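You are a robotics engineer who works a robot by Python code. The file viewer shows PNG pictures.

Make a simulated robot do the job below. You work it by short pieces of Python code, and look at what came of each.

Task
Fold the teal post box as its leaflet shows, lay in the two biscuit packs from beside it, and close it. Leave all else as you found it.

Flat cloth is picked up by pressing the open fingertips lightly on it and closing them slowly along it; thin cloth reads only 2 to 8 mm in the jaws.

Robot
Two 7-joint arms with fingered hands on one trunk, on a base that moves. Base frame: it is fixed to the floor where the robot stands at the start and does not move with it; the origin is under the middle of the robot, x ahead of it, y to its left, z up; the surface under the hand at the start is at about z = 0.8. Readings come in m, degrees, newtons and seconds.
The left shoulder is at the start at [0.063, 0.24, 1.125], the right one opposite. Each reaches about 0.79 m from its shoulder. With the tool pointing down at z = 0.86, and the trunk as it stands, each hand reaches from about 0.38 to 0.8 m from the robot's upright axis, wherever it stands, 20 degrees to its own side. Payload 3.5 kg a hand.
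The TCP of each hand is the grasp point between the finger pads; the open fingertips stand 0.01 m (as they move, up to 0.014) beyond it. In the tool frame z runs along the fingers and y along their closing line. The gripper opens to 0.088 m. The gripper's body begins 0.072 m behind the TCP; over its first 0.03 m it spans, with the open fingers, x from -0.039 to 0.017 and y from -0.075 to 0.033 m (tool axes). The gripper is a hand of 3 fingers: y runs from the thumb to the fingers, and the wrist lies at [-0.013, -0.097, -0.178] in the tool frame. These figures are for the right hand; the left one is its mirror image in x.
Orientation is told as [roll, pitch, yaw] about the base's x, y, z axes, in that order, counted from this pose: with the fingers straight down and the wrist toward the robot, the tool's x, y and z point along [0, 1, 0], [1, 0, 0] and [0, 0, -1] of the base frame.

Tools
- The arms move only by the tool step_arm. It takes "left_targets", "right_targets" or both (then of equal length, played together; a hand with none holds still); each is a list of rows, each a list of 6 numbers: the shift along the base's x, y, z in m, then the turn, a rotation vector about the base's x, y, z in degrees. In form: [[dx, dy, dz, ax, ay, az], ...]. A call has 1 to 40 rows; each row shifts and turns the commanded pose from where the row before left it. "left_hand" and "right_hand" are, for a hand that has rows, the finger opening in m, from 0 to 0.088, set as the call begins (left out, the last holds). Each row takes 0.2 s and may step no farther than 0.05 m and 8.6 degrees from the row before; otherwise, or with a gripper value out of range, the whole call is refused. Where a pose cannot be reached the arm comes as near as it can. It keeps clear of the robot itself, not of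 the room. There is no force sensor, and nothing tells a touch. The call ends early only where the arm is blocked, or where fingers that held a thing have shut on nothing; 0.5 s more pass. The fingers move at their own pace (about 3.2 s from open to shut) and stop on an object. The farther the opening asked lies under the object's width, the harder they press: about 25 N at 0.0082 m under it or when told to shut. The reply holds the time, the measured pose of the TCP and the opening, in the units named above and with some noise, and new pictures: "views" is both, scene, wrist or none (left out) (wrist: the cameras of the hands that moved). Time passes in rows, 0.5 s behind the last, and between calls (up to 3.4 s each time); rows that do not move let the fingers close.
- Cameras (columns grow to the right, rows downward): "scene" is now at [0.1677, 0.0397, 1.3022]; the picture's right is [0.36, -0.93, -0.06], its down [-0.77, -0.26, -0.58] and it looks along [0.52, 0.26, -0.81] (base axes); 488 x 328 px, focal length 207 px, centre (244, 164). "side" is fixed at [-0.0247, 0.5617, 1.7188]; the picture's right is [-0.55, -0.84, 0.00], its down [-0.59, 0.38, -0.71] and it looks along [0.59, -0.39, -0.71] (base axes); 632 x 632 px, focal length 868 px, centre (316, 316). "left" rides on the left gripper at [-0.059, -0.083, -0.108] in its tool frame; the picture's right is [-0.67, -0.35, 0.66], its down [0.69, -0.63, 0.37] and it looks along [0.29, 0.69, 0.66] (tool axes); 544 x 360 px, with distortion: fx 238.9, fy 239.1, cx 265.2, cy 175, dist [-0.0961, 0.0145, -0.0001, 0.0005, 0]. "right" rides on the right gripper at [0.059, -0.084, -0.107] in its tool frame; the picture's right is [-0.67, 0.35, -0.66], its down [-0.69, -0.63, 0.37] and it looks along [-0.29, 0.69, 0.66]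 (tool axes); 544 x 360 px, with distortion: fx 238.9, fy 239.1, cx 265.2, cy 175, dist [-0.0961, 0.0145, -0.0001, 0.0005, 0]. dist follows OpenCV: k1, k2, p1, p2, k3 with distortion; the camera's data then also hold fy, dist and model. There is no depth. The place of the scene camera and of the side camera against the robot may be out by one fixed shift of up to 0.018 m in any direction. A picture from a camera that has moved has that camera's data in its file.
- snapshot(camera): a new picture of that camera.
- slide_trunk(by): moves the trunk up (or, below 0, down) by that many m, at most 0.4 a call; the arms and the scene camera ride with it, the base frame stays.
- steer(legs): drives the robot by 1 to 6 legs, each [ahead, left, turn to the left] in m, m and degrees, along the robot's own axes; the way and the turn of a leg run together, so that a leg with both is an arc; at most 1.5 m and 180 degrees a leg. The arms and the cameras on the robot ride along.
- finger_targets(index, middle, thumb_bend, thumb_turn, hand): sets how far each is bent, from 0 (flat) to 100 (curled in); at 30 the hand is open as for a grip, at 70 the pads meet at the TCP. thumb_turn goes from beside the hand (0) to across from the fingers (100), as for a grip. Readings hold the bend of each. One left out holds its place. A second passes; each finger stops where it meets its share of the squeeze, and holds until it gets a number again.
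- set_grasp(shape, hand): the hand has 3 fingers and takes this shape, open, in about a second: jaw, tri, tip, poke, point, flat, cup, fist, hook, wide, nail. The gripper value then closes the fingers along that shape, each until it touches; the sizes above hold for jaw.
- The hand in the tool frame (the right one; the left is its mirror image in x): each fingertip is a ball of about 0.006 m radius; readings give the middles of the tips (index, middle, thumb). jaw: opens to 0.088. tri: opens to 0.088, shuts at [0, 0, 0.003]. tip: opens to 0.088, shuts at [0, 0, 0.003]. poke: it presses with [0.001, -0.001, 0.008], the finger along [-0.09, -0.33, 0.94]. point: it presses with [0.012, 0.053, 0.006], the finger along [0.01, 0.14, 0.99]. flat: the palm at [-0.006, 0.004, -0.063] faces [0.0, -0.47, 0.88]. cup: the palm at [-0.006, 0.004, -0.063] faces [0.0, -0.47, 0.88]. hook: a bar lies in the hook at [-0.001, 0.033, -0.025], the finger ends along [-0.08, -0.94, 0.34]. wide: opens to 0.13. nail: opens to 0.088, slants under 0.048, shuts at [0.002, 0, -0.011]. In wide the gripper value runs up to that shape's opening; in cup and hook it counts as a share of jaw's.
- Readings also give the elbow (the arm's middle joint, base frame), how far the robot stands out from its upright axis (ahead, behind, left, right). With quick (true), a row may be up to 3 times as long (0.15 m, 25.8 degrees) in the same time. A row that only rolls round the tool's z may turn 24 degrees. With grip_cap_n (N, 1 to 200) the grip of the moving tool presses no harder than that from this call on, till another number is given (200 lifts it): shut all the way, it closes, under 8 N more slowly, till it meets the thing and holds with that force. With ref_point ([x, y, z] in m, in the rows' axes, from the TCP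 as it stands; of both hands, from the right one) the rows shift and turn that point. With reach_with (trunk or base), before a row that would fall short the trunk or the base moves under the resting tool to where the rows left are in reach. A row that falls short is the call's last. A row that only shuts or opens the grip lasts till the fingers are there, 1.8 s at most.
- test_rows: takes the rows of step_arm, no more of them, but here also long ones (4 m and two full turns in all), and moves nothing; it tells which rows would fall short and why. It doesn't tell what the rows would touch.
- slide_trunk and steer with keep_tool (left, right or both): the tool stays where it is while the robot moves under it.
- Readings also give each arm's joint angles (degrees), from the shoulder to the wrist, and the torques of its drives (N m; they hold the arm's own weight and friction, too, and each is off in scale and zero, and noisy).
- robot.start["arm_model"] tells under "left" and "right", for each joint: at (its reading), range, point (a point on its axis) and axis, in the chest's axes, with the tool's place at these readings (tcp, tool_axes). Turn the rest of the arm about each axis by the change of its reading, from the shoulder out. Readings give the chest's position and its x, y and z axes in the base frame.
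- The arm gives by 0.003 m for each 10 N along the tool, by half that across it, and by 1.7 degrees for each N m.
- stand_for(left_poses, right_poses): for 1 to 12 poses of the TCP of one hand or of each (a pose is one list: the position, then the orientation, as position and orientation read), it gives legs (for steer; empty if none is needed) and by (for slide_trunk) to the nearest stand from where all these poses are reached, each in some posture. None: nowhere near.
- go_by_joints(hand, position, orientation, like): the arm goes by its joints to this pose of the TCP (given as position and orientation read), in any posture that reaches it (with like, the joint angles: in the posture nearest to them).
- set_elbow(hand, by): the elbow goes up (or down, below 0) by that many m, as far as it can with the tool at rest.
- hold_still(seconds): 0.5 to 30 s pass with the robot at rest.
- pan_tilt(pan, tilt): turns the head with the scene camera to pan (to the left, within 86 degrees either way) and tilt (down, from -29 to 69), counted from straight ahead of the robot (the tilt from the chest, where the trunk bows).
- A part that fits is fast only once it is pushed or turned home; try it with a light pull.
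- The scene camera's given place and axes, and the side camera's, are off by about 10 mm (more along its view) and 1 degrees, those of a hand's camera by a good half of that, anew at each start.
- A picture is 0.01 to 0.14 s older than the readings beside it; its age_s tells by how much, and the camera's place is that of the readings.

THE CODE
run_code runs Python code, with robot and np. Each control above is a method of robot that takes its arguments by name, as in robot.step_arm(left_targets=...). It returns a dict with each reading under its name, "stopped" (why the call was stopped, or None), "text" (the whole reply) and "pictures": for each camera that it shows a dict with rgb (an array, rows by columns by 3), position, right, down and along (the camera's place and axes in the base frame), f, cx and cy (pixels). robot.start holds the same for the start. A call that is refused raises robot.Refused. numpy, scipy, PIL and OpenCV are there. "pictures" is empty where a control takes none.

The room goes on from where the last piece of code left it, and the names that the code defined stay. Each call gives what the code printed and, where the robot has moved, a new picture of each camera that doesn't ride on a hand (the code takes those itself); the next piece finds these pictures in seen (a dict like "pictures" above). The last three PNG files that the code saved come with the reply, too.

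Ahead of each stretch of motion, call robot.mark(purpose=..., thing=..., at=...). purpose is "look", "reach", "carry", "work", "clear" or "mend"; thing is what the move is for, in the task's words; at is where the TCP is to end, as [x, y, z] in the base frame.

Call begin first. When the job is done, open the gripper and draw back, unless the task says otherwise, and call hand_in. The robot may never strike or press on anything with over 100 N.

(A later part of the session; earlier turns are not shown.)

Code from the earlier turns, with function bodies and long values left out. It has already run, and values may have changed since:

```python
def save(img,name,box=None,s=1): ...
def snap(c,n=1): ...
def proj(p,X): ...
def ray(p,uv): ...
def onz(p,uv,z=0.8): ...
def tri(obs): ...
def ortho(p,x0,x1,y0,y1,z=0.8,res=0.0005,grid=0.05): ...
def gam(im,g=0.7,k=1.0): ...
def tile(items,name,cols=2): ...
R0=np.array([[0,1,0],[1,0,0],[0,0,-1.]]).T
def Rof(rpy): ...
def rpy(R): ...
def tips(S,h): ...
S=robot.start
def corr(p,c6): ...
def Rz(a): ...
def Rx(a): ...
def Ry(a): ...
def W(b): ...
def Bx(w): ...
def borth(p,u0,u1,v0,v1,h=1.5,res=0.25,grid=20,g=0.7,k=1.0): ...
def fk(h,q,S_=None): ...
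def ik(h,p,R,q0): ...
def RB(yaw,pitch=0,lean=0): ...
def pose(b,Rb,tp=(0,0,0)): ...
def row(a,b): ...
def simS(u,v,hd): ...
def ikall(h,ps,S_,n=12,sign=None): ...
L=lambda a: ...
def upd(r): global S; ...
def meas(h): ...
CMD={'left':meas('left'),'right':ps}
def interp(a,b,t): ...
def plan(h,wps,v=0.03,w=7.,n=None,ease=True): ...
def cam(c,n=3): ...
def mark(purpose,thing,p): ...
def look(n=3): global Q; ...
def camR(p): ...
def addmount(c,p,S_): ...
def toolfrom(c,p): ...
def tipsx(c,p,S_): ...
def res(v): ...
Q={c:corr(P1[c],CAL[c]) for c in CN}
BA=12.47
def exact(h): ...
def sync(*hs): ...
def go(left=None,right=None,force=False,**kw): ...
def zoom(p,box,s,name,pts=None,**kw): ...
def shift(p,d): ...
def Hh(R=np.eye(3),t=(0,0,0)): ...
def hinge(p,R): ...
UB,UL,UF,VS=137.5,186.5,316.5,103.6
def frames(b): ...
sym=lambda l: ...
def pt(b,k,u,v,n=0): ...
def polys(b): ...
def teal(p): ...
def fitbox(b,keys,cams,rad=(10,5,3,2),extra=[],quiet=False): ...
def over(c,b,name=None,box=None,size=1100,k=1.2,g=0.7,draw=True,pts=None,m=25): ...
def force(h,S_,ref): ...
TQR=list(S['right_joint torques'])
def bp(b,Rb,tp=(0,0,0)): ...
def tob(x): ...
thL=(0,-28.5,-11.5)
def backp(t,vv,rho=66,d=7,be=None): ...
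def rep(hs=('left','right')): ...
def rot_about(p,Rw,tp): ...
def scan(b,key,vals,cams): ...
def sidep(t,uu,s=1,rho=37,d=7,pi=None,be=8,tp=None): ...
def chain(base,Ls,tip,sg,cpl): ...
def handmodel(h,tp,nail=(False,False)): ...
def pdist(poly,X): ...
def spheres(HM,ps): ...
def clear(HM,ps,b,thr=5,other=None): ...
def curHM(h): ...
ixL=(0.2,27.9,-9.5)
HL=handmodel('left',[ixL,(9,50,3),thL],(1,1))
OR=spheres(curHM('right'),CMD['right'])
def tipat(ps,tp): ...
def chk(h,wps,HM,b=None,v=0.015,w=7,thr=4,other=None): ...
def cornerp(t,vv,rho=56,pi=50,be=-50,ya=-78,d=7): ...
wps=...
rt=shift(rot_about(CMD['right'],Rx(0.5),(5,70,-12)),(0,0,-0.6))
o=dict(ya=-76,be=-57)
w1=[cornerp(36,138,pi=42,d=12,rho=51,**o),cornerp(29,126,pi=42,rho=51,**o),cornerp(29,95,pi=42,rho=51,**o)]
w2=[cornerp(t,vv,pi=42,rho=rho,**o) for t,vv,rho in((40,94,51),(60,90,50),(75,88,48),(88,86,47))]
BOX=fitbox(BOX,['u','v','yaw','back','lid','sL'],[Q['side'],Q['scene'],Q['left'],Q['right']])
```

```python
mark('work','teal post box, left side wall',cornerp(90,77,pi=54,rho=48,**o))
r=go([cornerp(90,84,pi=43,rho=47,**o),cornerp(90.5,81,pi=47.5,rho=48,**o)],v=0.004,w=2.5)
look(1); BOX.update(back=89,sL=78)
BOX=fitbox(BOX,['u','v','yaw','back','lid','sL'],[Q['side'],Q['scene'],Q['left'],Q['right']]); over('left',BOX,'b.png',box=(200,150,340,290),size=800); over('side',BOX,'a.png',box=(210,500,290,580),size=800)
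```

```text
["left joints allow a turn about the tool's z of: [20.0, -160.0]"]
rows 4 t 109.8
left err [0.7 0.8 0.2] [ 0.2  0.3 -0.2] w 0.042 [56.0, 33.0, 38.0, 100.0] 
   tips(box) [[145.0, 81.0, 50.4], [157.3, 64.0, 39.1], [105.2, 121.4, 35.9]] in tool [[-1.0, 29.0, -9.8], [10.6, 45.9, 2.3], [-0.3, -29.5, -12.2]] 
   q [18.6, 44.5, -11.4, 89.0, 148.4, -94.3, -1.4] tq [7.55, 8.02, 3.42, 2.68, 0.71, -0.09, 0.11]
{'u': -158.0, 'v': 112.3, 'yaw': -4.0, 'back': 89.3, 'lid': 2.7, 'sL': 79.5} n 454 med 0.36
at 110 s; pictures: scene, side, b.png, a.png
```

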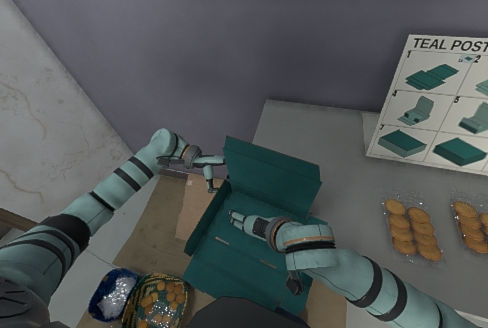

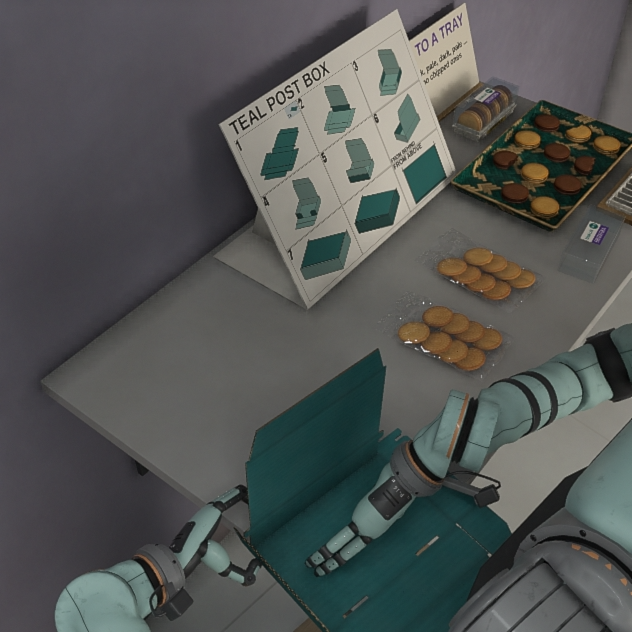

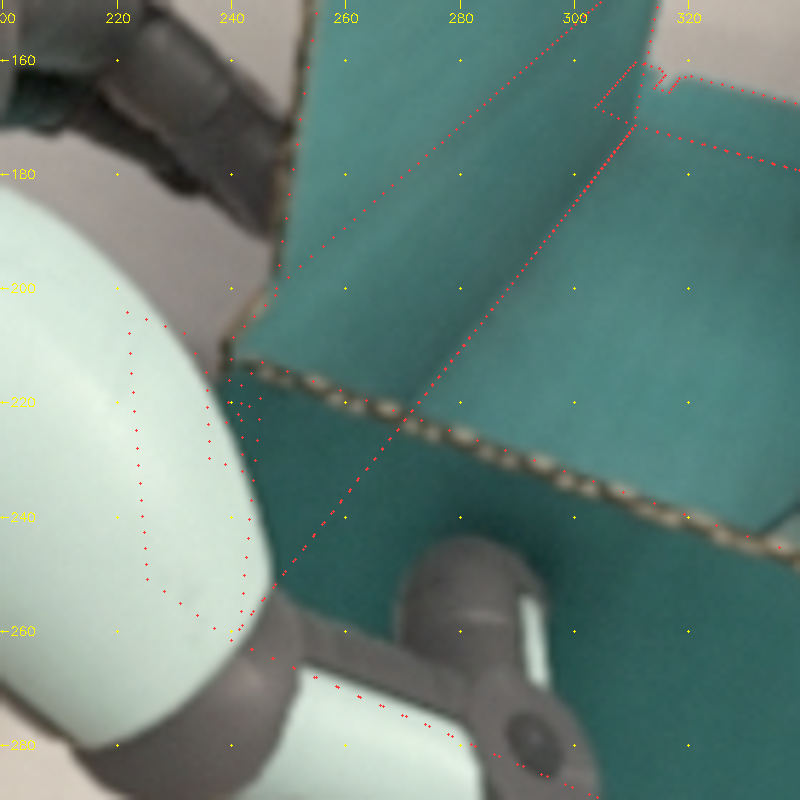

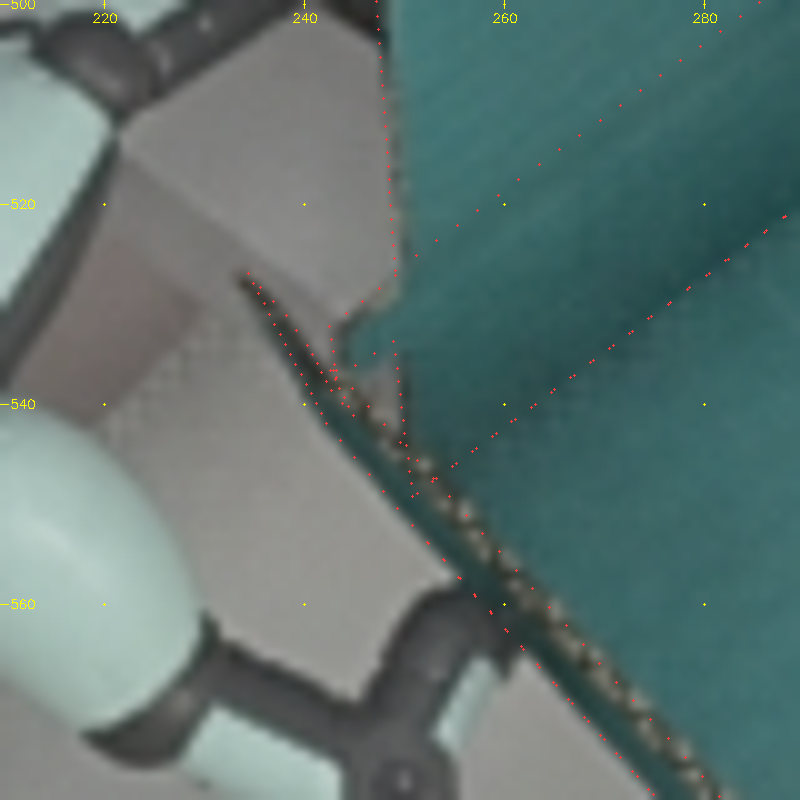

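```python
TQL=list(S['left_joint torques'])
r=go([cornerp(90.3,77.3,pi=54,rho=49,**o)],v=0.002,w=1.5); print(force('left',S,TQL))
look(1); BOX.update(back=89,sL=90)
BOX=fitbox(BOX,['u','v','yaw','back','lid','sL'],[Q['side'],Q['scene'],Q['left'],Q['right']]); over('left',BOX,'b.png',box=(200,150,340,290),size=800,draw=False); over('side',BOX,'a.png',box=(210,500,290,580),size=800,draw=False)
```

```text
["left joints allow a turn about the tool's z of: [30.0, -160.0]"]
rows 6 t 111.4
left err [ 0.8  0.8 -0.7] [ 0.2  0.3 -0.1] w 0.0423 [56.0, 33.0, 38.0, 100.0] 
   tips(box) [[145.4, 77.4, 50.6], [159.5, 61.1, 40.6], [102.4, 113.0, 32.7]] in tool [[-1.0, 29.0, -9.8], [10.6, 45.9, 2.3], [-0.3, -29.5, -12.2]] 
   q [14.0, 41.7, -7.9, 91.8, 145.9, -88.9, -4.3] tq [6.68, 7.26, 3.08, 2.84, 0.66, -0.12, 0.09]
[1.2663 1.1948 0.8508]
{'u': -158.3, 'v': 111.9, 'yaw': -4.4, 'back': 87.8, 'lid': 4.2, 'sL': 90.1} n 449 med 0.44
at 111 s; pictures: scene, side, b.png, a.png
```

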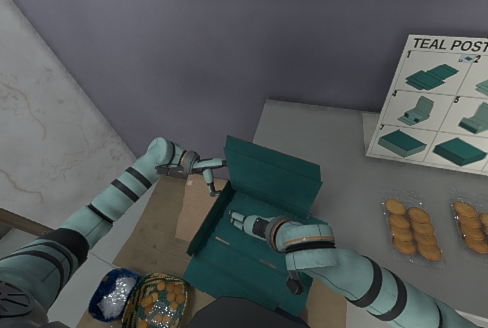

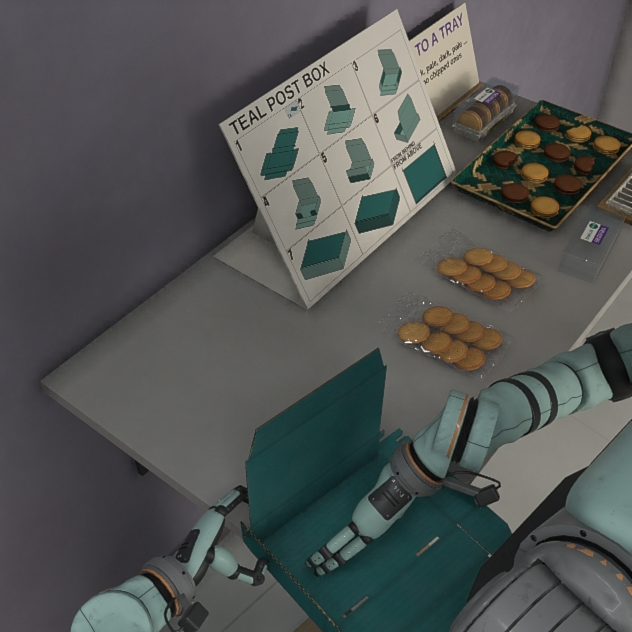

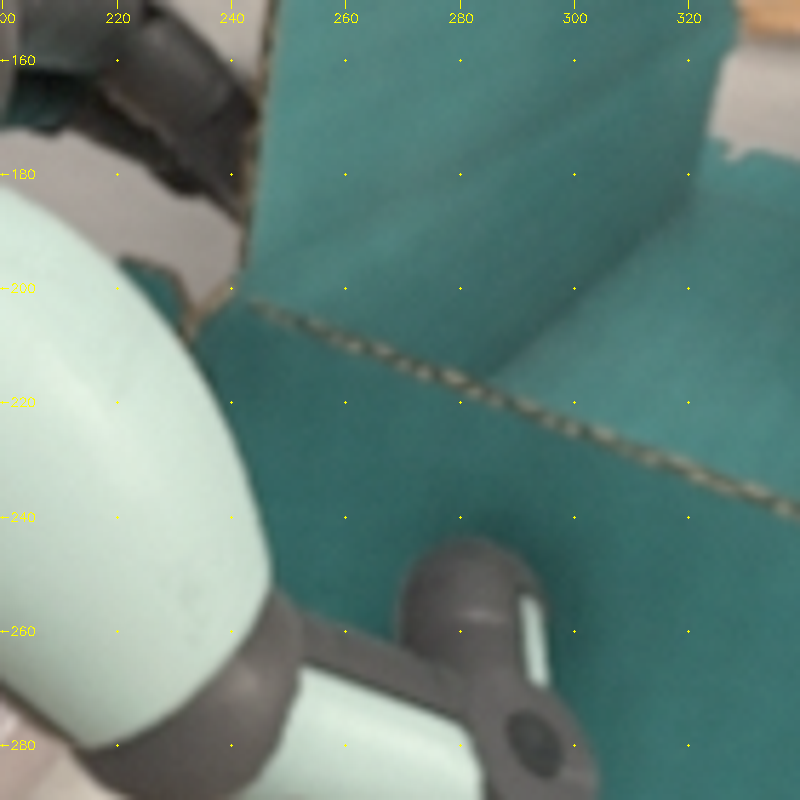

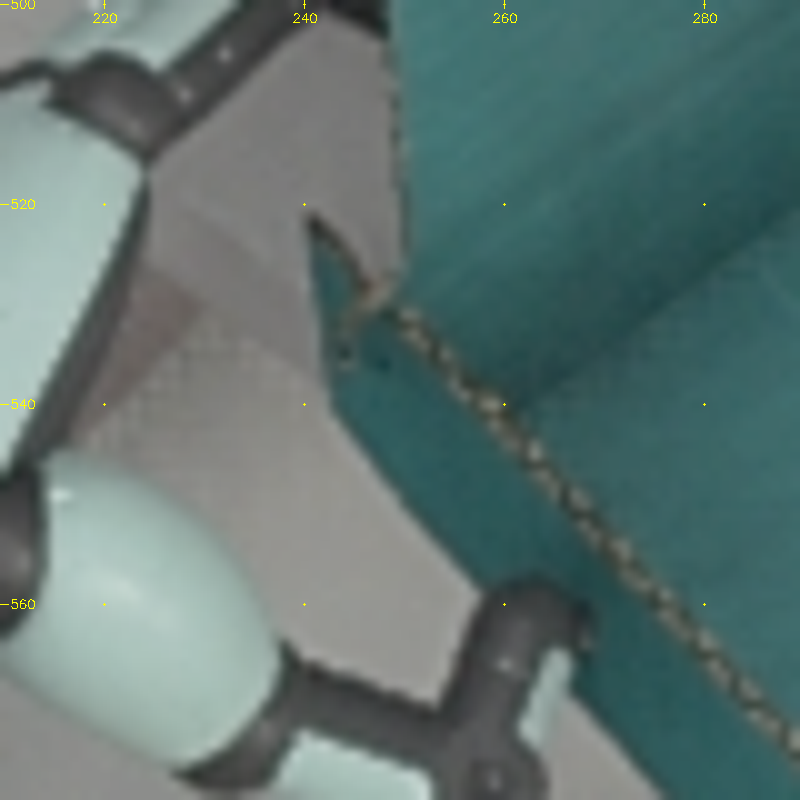

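```python
def sh(p,d): return p[0]+Rz(BA+BOX['yaw'])@np.array(d,float)/1000,p[1]
a=CMD['left']
mark('clear','teal post box, left side wall',sh(a,(6,4,0)))
r=go([sh(a,(0.5,-1.2,0)),sh(a,(6,-1,0)),sh(a,(6,4,0))],v=0.002,w=1.5,pad=2)
look(1)
BOX=fitbox(BOX,['u','v','yaw','back','lid','sL'],[Q['side'],Q['scene'],Q['left'],Q['right']]); over('left',BOX,'b.png',box=(200,150,340,290),size=800,draw=False); over('side',BOX,'a.png',box=(210,500,290,580),size=800,draw=False)
```

```text
["left joints allow a turn about the tool's z of: [30.0, -160.0]"]
rows 8 t 113.6
left err [-1.1 -0.1 -0.3] [ 0.2  0.2 -0.1] w 0.0422 [56.0, 33.0, 38.0, 100.0] 
   tips(box) [[148.5, 82.5, 50.8], [163.5, 65.2, 41.0], [106.2, 116.8, 33.1]] in tool [[-1.0, 27.8, -10.2], [10.6, 45.9, 2.3], [-0.3, -29.5, -12.2]] 
   q [15.1, 41.7, -8.0, 90.2, 146.5, -89.6, -4.4] tq [6.78, 7.74, 3.8, 2.59, 0.66, 0.02, 0.08]
{'u': -158.1, 'v': 112.0, 'yaw': -4.5, 'back': 86.7, 'lid': 2.4, 'sL': 85.4} n 455 med 0.46
at 114 s; pictures: scene, side, b.png, a.png
```

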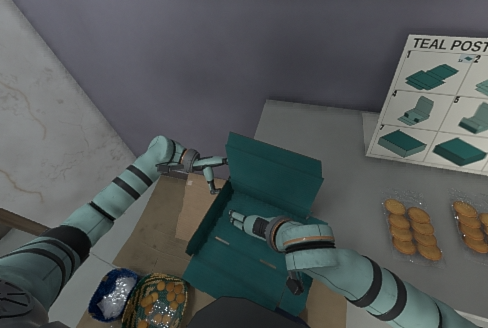

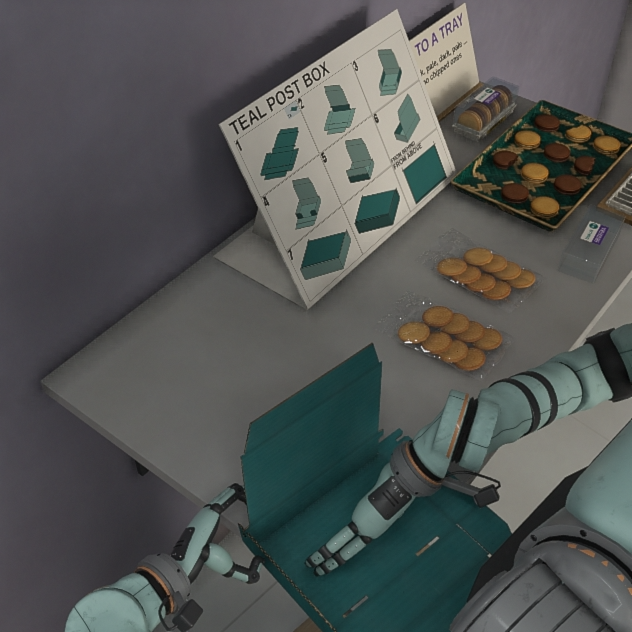

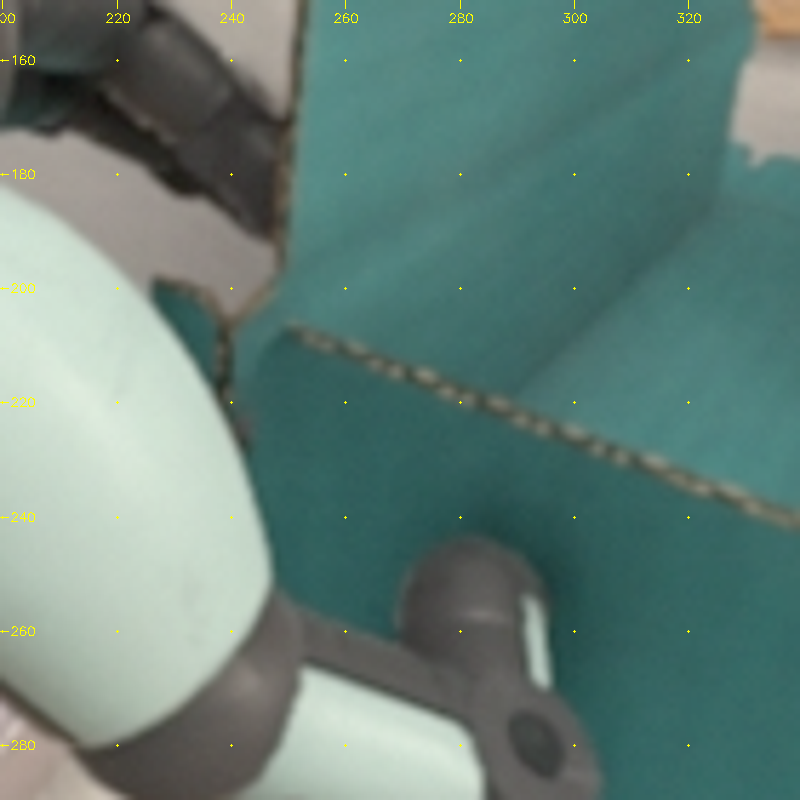

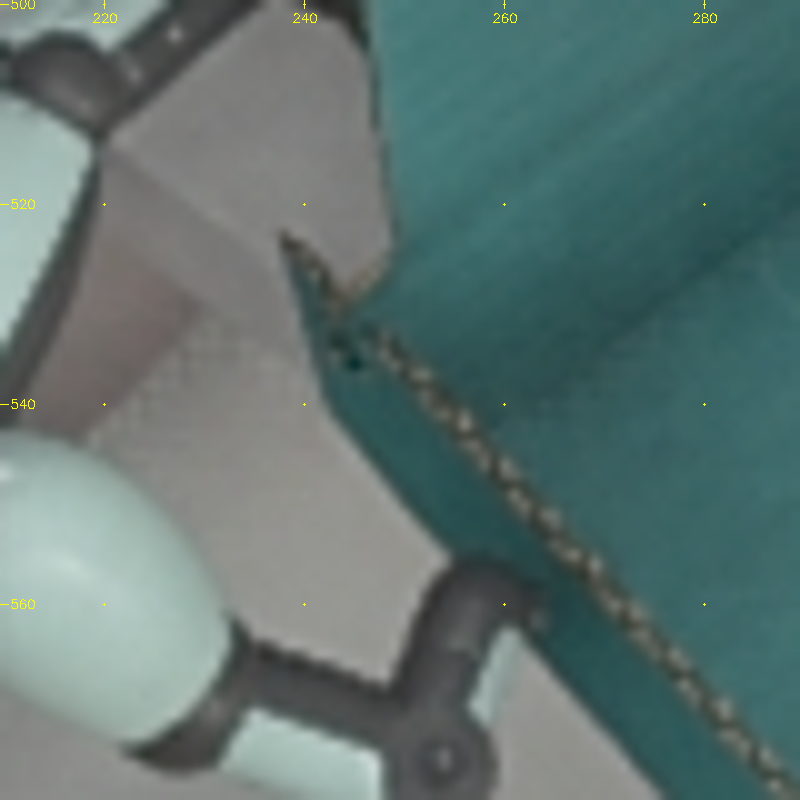

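```python
mark('work','teal post box, left side wall',sh(a,(13,-2,0)))
r=go([sh(a,(6,-2,0)),sh(a,(13,-2,0))],v=0.003,w=1.5)
r=upd(robot.hold_still(seconds=8)); look(1); BOX['sL']=91
BOX=fitbox(BOX,['u','v','yaw','back','lid','sL'],[Q['side'],Q['scene'],Q['left'],Q['right']]); over('left',BOX,'c.png',box=(200,150,340,290),size=700,draw=False)
r=go([sh(a,(13,3.3,0))],v=0.002,w=1.5,pad=2)
look(1)
BOX=fitbox(BOX,['u','v','yaw','back','lid','sL'],[Q['side'],Q['scene'],Q['left'],Q['right']]); over('left',BOX,'b.png',box=(200,150,340,290),size=700,draw=False); over('side',BOX,'a.png',box=(210,500,290,580),size=700,draw=False)
```

```text
["left joints allow a turn about the tool's z of: [30.0, -160.0]"]
rows 6 t 114.9
left err [-1.1  0.  -0.3] [ 0.1  0.1 -0.3] w 0.0427 [56.0, 33.0, 38.0, 100.0] 
   tips(box) [[155.1, 76.8, 50.8], [170.1, 59.5, 41.1], [112.5, 109.7, 31.4]] in tool [[-1.0, 27.8, -10.2], [10.6, 45.9, 2.3], [0.4, -29.4, -10.2]] 
   q [16.4, 41.1, -8.8, 89.6, 145.8, -89.1, -4.2] tq [7.8, 7.16, 3.61, 2.93, 0.74, 0.26, 0.13]
{'u': -157.7, 'v': 112.1, 'yaw': -5.1, 'back': 86.8, 'lid': 2.4, 'sL': 93.4} n 448 med 0.47
["left joints allow a turn about the tool's z of: [30.0, -160.0]"]
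rows 4 t 124.6
left err [ 0.3  0.3 -1.6] [ 0.1  0.2 -0.1] w 0.0427 [56.0, 33.0, 38.0, 100.0] 
   tips(box) [[155.3, 83.9, 49.6], [170.5, 66.9, 39.8], [113.3, 118.1, 31.7]] in tool [[-1.0, 27.8, -10.2], [10.6, 45.9, 2.3], [0.3, -29.1, -12.8]] 
   q [16.5, 41.4, -8.5, 88.6, 146.6, -89.9, -4.5] tq [7.44, 8.64, 3.86, 2.72, 0.68, 0.06, 0.11]
{'u': -157.8, 'v': 112.1, 'yaw': -5.1, 'back': 85.8, 'lid': 3.6, 'sL': 84.2} n 456 med 0.47
at 125 s; pictures: scene, side, c.png, b.png, a.png
```

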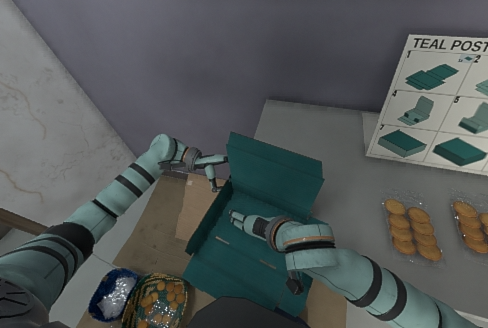

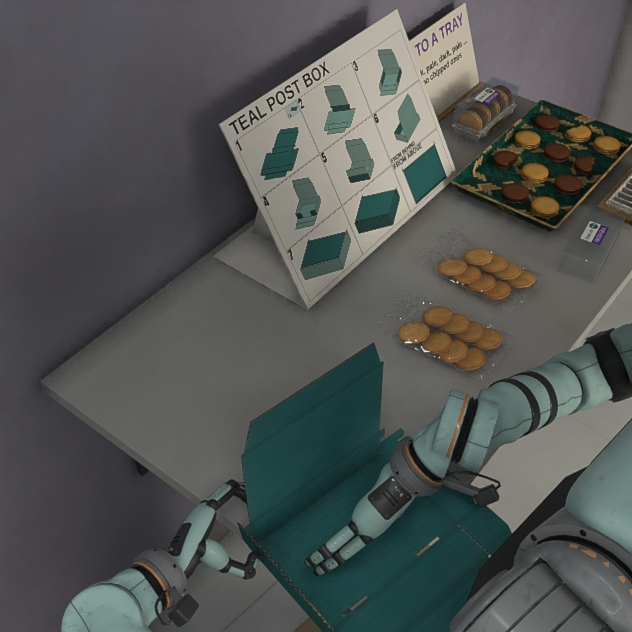

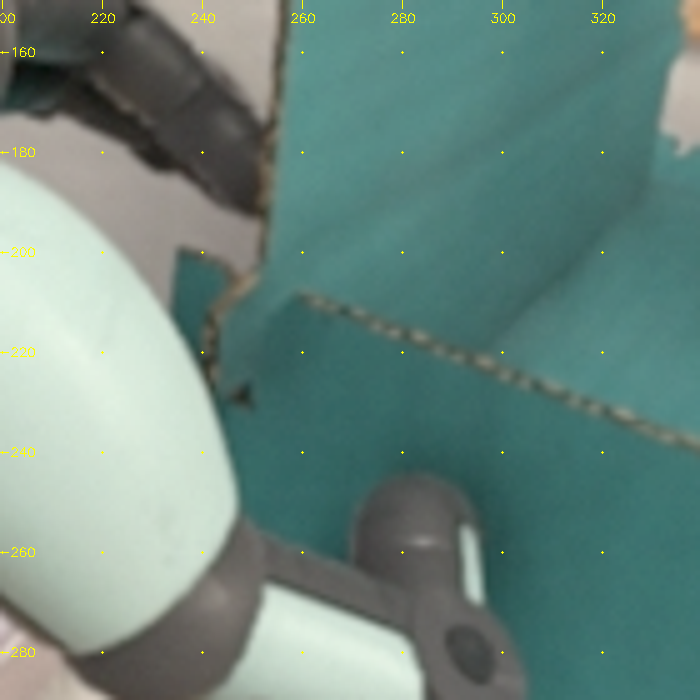

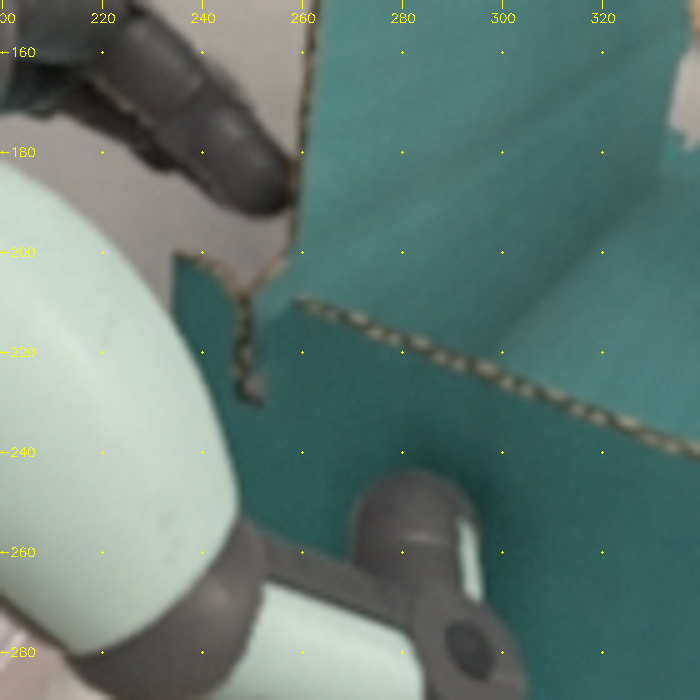

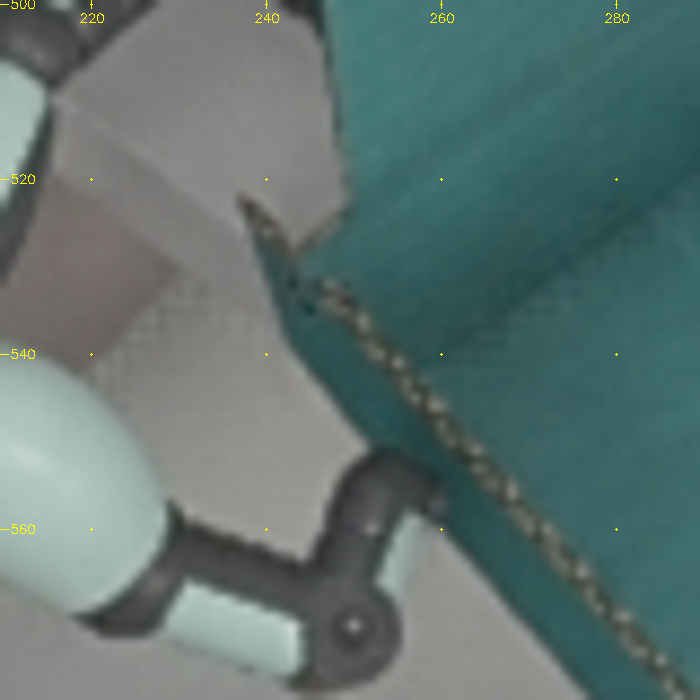

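```python
HL=curHM('left')
w1=[cornerp(78,95,pi=50,rho=50,**o),cornerp(62,112,pi=46,rho=52,**o),cornerp(54,140,pi=42,rho=54,**o)]
mark('clear','teal post box, left side wall',w1[-1])
r=go(w1,v=0.009,w=5,quiet=True)
look(1); BOX['back']=scan(BOX,'back',np.arange(20,90,2),[Q['side'],Q['scene']]); BOX['sL']=scan(BOX,'sL',np.arange(40,90,2),[Q['side'],Q['scene']])
BOX=fitbox(BOX,['u','v','yaw','back','lid','sL'],[Q['side'],Q['scene'],Q['left'],Q['right']]); over('left',BOX,'b.png')
```

```text
["left joints allow a turn about the tool's z of: [10.0, -160.0]"]
{'u': -157.7, 'v': 113.0, 'yaw': -5.3, 'back': 37.8, 'lid': -0.6, 'sL': 53.1} n 553 med 0.49
at 127 s; pictures: scene, side, b.png
```

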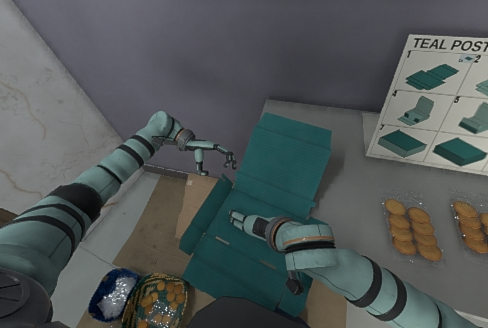

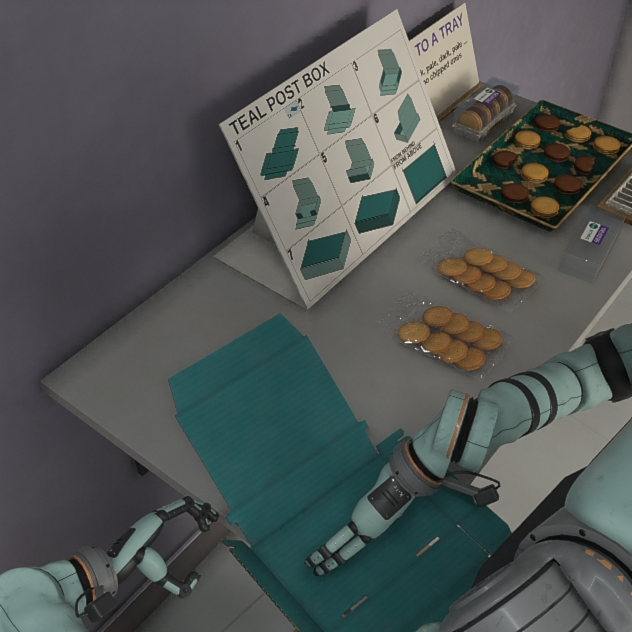

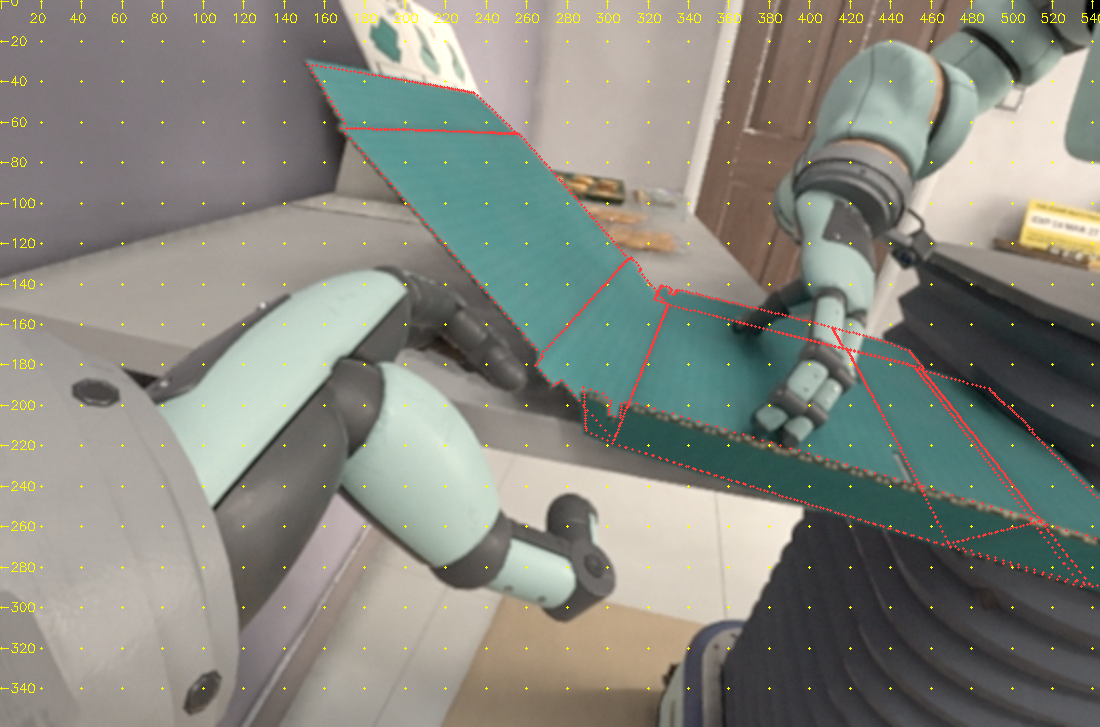

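```python
def RC(yaw,pitch=0,roll=0): return Rz(yaw)@Rx(roll)@Ry(-pitch)@R0
thW=(0,-70.8,-13); HR=curHM('right'); HL=handmodel('left',[ixL,(8,-3,-39),thL],(1,1))
t0=tipat(CMD['right'],thW); print(t0)
rw=[bp(t0+[0,0,7],RC(95,3,-24),thW),bp((82,-76,13),RC(76,12,-17),thW),bp((82,-76,12),RC(52,16,-10),thW),bp((82,-76,7),RC(52,14,-10),thW),bp((82,-76,6),RC(50,5,-10),thW),bp((82,-76,5.3),RC(50,0,-10),thW)]
lw=[bp((125,185,25),RB(-84,34,-25),thL),bp((80,165,20),RB(-90,28,0),thL),sidep(42,65,be=4)]
chk('left',lw,curHM('left')); OR=spheres(HR,rw[-1])
for t in(90,128,155): print(t,clear(HL,sidep(t,65,be=4),dict(BOX,back=0,sL=t),other=OR))
mark('reach','teal post box, left side wall',lw[-1])
r=go(lw,rw,lh=0.044,v=0.012,w=5); print(force('right',S,TQR))
look(1); BOX.update(back=1,lid=0)
BOX=fitbox(BOX,['u','v','yaw','back','sL'],[Q['side'],Q['scene'],Q['left']]); over('left',BOX,'b.png')
```

```text
[ 82.9 -78.2   5.6]
  left 7 / 13 ['index17/sL+ 3']
90 ['thumb11/sL- 0']
128 ['thumb11/sL- 0']
155 ['thumb11/sL- 0']
["left joints allow a turn about the tool's z of: [190.0, -110.0]", "right joints allow a turn about the tool's z of: [40.0, -170.0]"]
rows 18 t 131.2
left err [-0.7  0.8 -0.6] [0.  0.3 0.3] w 0.0436 [57.0, 92.0, 38.0, 100.0] 
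   tips(box) [[62.7, 86.3, 44.9], [70.3, 126.8, 56.4], [64.3, 137.7, 20.8]] in tool [[-0.1, 27.6, -9.6], [8.5, -2.7, -38.5], [0.3, -29.1, -12.8]] 
   q [5.7, 35.7, 5.3, 109.5, 138.1, -111.0, -42.0] tq [5.47, 7.1, 2.98, 2.58, 0.64, 0.09, 0.1]
right err [ 0.2 -0.4  2.4] [-0.1 -0.2  0.3] w 0.1301 [12.0, 15.0, 0.0, 100.0] 
   tips(box) [[168.6, 35.0, 6.6], [179.8, 28.2, 8.4], [82.4, -76.9, 8.6]] in tool [[5.2, 70.1, -12.7], [-8.0, 72.0, -12.2], [-0.3, -71.1, -14.0]] 
   q [40.4, 7.1, -55.2, 107.6, 38.3, -103.6, 56.2] tq [6.17, -0.8, 1.32, 2.13, 0.12, -0.14, -0.07]
[ 6.8098 -2.9963  5.8856]
{'u': -158.5, 'v': 112.7, 'yaw': -5.1, 'back': 0.2, 'sL': 54.1} n 471 med 0.36
at 131 s; pictures: scene, side, b.png
```

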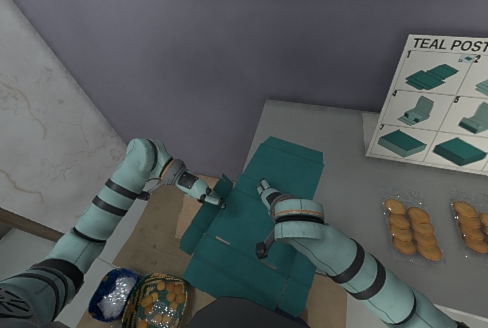

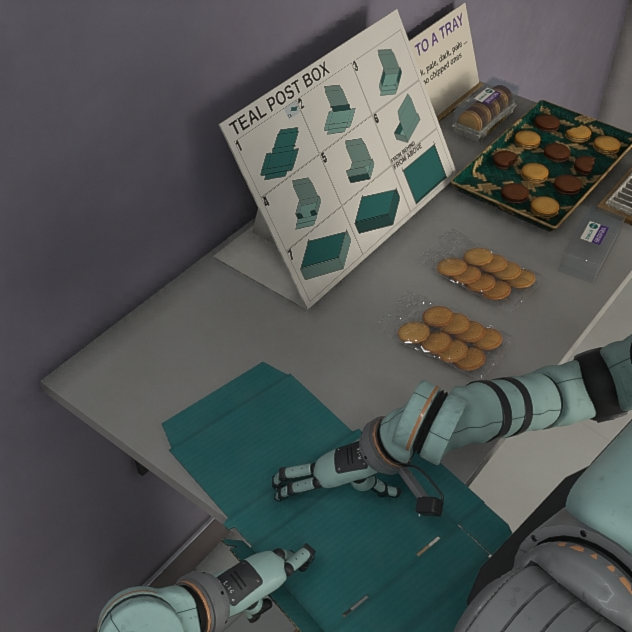

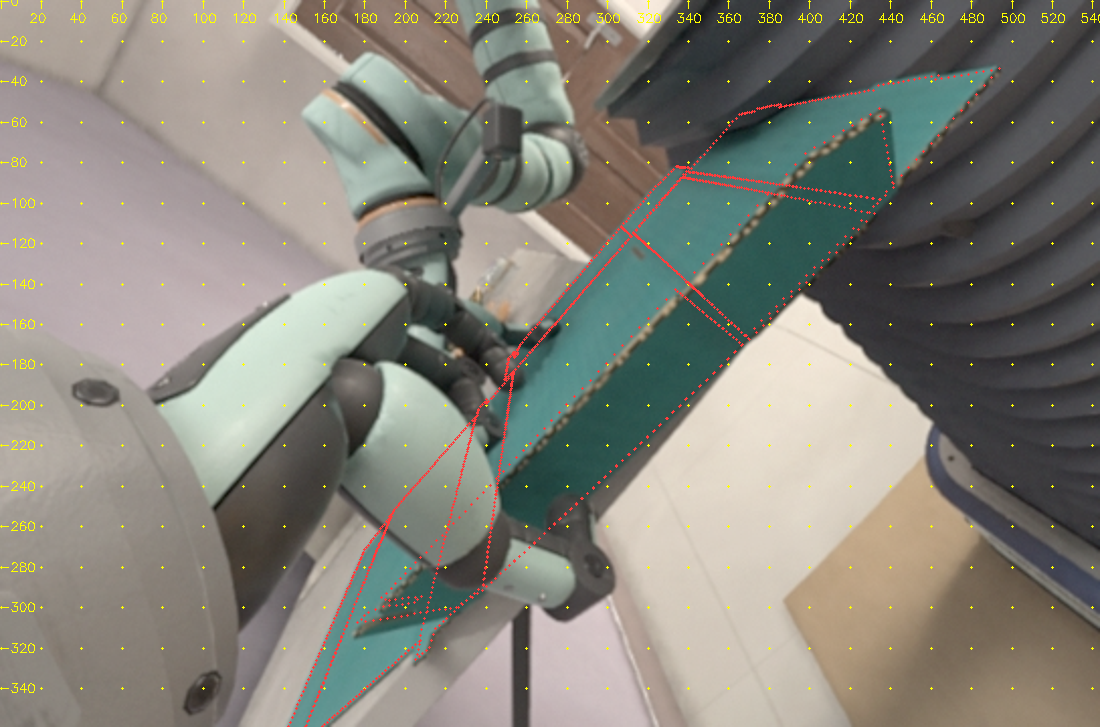

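```python
mark('work','teal post box, left side wall',sidep(127,65,be=4))
r=go([sidep(t,65,be=4) for t in(55,70,85,100,114,127)],v=0.008,w=5)
look(1); BOX.update(sL=127); BOX=fitbox(BOX,['u','v','yaw','sL'],[Q['side'],Q['scene'],Q['left']]); over('left',BOX,'a.png',size=900); over('right',BOX,'c.png',size=900); print(tipat(meas('left'),thL))
r=go([sidep(t,65,be=4) for t in(110,90,70,58)],v=0.008,w=5,quiet=True)
look(1); BOX['sL']=scan(BOX,'sL',np.arange(50,90,2),[Q['side'],Q['scene']]); BOX=fitbox(BOX,['u','v','yaw','sL'],[Q['side'],Q['scene'],Q['left'],Q['right']]); over('left',BOX,'b.png',size=900)
```

```text
["left joints allow a turn about the tool's z of: [200.0, -70.0]"]
rows 9 t 133.6
left err [-0.1 -0.9 -1.2] [-0.1  0.3 -0. ] w 0.0435 [57.0, 92.0, 38.0, 100.0] 
   tips(box) [[63.9, 31.9, 48.0], [71.3, 69.3, 67.2], [64.0, 86.7, 32.6]] in tool [[-0.1, 27.6, -9.6], [8.5, -2.7, -38.5], [-1.1, -29.3, -11.0]] 
   q [9.0, 33.6, -1.8, 121.8, 121.4, -108.5, -28.3] tq [5.23, 5.1, 2.44, 2.63, 0.66, 0.29, 0.15]
{'u': -157.7, 'v': 108.6, 'yaw': -4.2, 'sL': 108.7} n 513 med 0.33
[65.8 89.7 33.6]
["left joints allow a turn about the tool's z of: [200.0, -90.0]"]
{'u': -157.6, 'v': 107.9, 'yaw': -4.0, 'sL': 65.2} n 513 med 0.53
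at 135 s; pictures: scene, side, a.png, c.png, b.png
```

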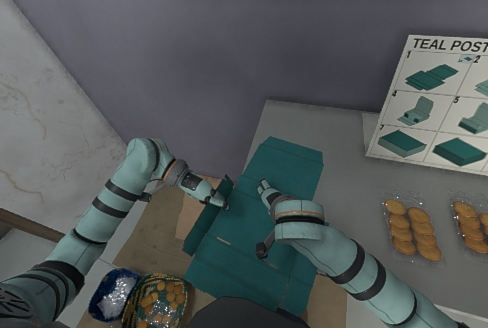

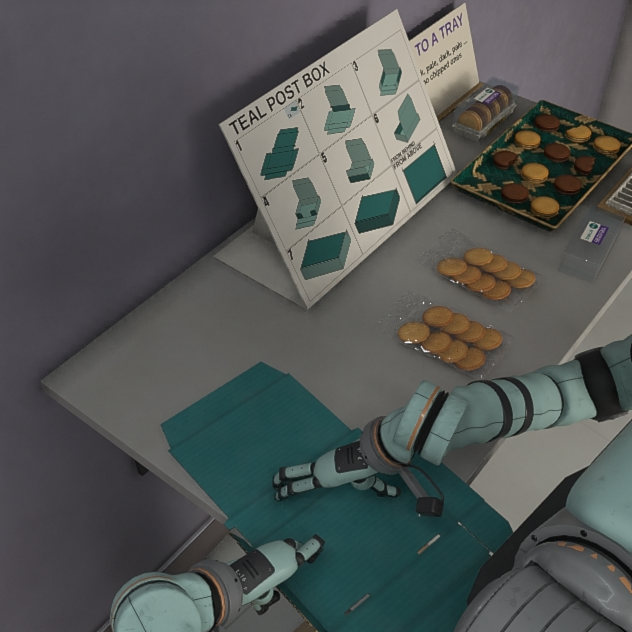

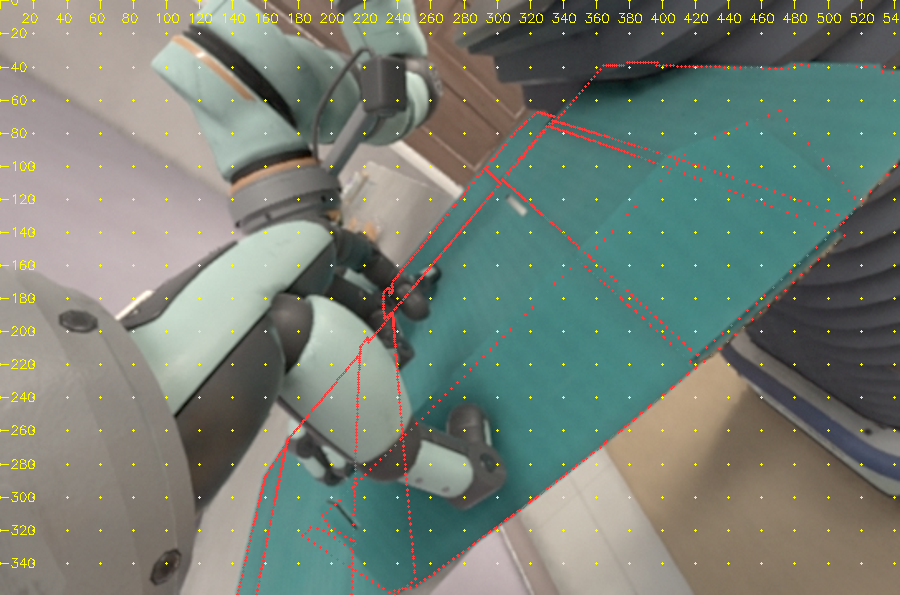

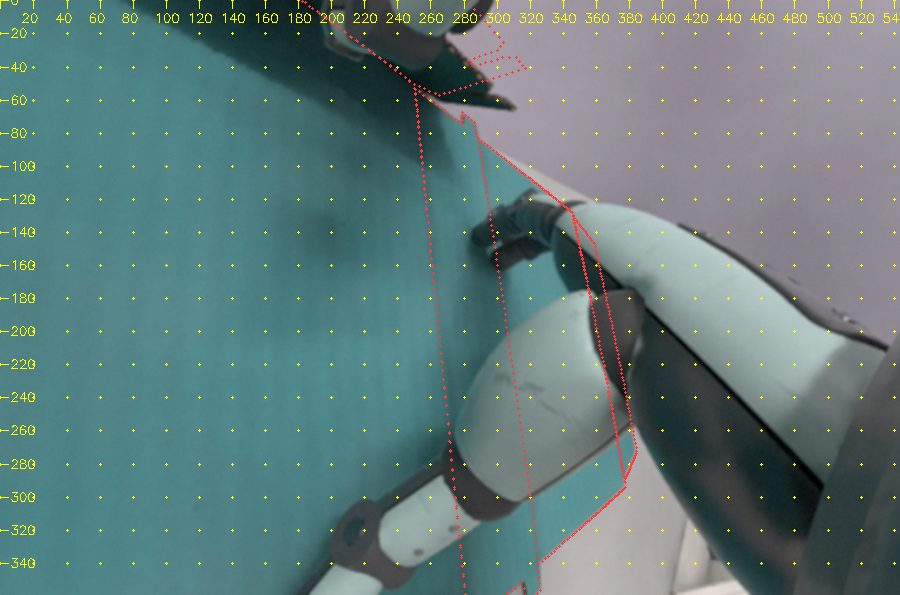

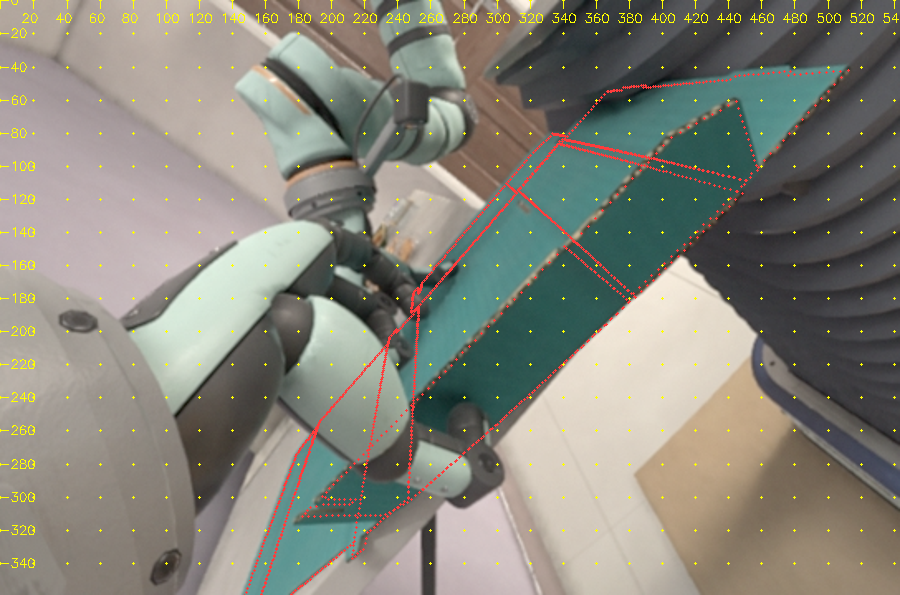

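```python
def tang(h,s,tp):
    t=tipat(meas(h),tp); x,y=s*t[1]-VS,t[2]-0.9; return np.degrees(np.arctan2(y,x)+np.arcsin(7/np.hypot(x,y)))
sp=lambda t:sidep(t,68,be=4,rho=39)
mark('work','teal post box, left side wall',sp(149))
r=go([sp(t) for t in(72,86,100,114,127,139,149)],[shift(CMD['right'],(0,0,-0.8))],v=0.008,w=5)
look(1); BOX.update(sL=149); BOX=fitbox(BOX,['u','v','yaw'],[Q['side'],Q['scene'],Q['left']]); over('left',BOX,'a.png',size=900); over('right',BOX,'c.png',size=900); print(tang('left',1,thL))
r=go([sp(t) for t in(130,110,90,68)],v=0.009,w=5,quiet=True)
look(1); BOX['sL']=scan(BOX,'sL',np.arange(60,96,2),[Q['side'],Q['scene']]); BOX=fitbox(BOX,['u','v','yaw','sL'],[Q['side'],Q['scene'],Q['left'],Q['right']]); over('left',BOX,'b.png',size=900)
```

```text
["left joints allow a turn about the tool's z of: [200.0, -70.0]", "right joints allow a turn about the tool's z of: [40.0, -170.0]"]
rows 10 t 137.9
left err [-0.4  2.9  5.7] [ 0.8 -0.3  0.2] w 0.0438 [57.0, 92.0, 38.0, 100.0] 
   tips(box) [[66.4, 21.7, 45.1], [73.4, 58.2, 66.2], [68.3, 76.7, 33.5]] in tool [[-0.1, 27.6, -9.6], [8.5, -2.7, -38.5], [1.0, -28.6, -11.8]] 
   q [10.3, 32.9, -4.9, 123.7, 115.1, -106.5, -25.5] tq [2.08, 2.66, -3.5, 0.68, -0.23, -0.24, 0.11]
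right err [-0.8 -0.4  2.6] [ 0.1 -0.4 -0.1] w 0.1288 [12.0, 15.0, 0.0, 100.0] 
   tips(box) [[168.8, 36.1, 5.4], [180.4, 27.5, 6.9], [79.5, -72.9, 7.7]] in tool [[4.9, 70.5, -11.7], [-9.5, 71.7, -10.6], [-0.5, -70.3, -14.0]] 
   q [40.3, 7.4, -55.2, 107.5, 37.8, -102.9, 56.3] tq [5.43, -2.3, 1.39, 2.18, 0.85, 0.23, -0.07]
{'u': -154.2, 'v': 96.8, 'yaw': -1.2} n 458 med 0.38
130.62406256816206
["left joints allow a turn about the tool's z of: [200.0, -80.0]"]
{'u': -154.1, 'v': 95.7, 'yaw': -0.9, 'sL': 72.7} n 591 med 0.46
at 140 s; pictures: scene, side, a.png, c.png, b.png
```

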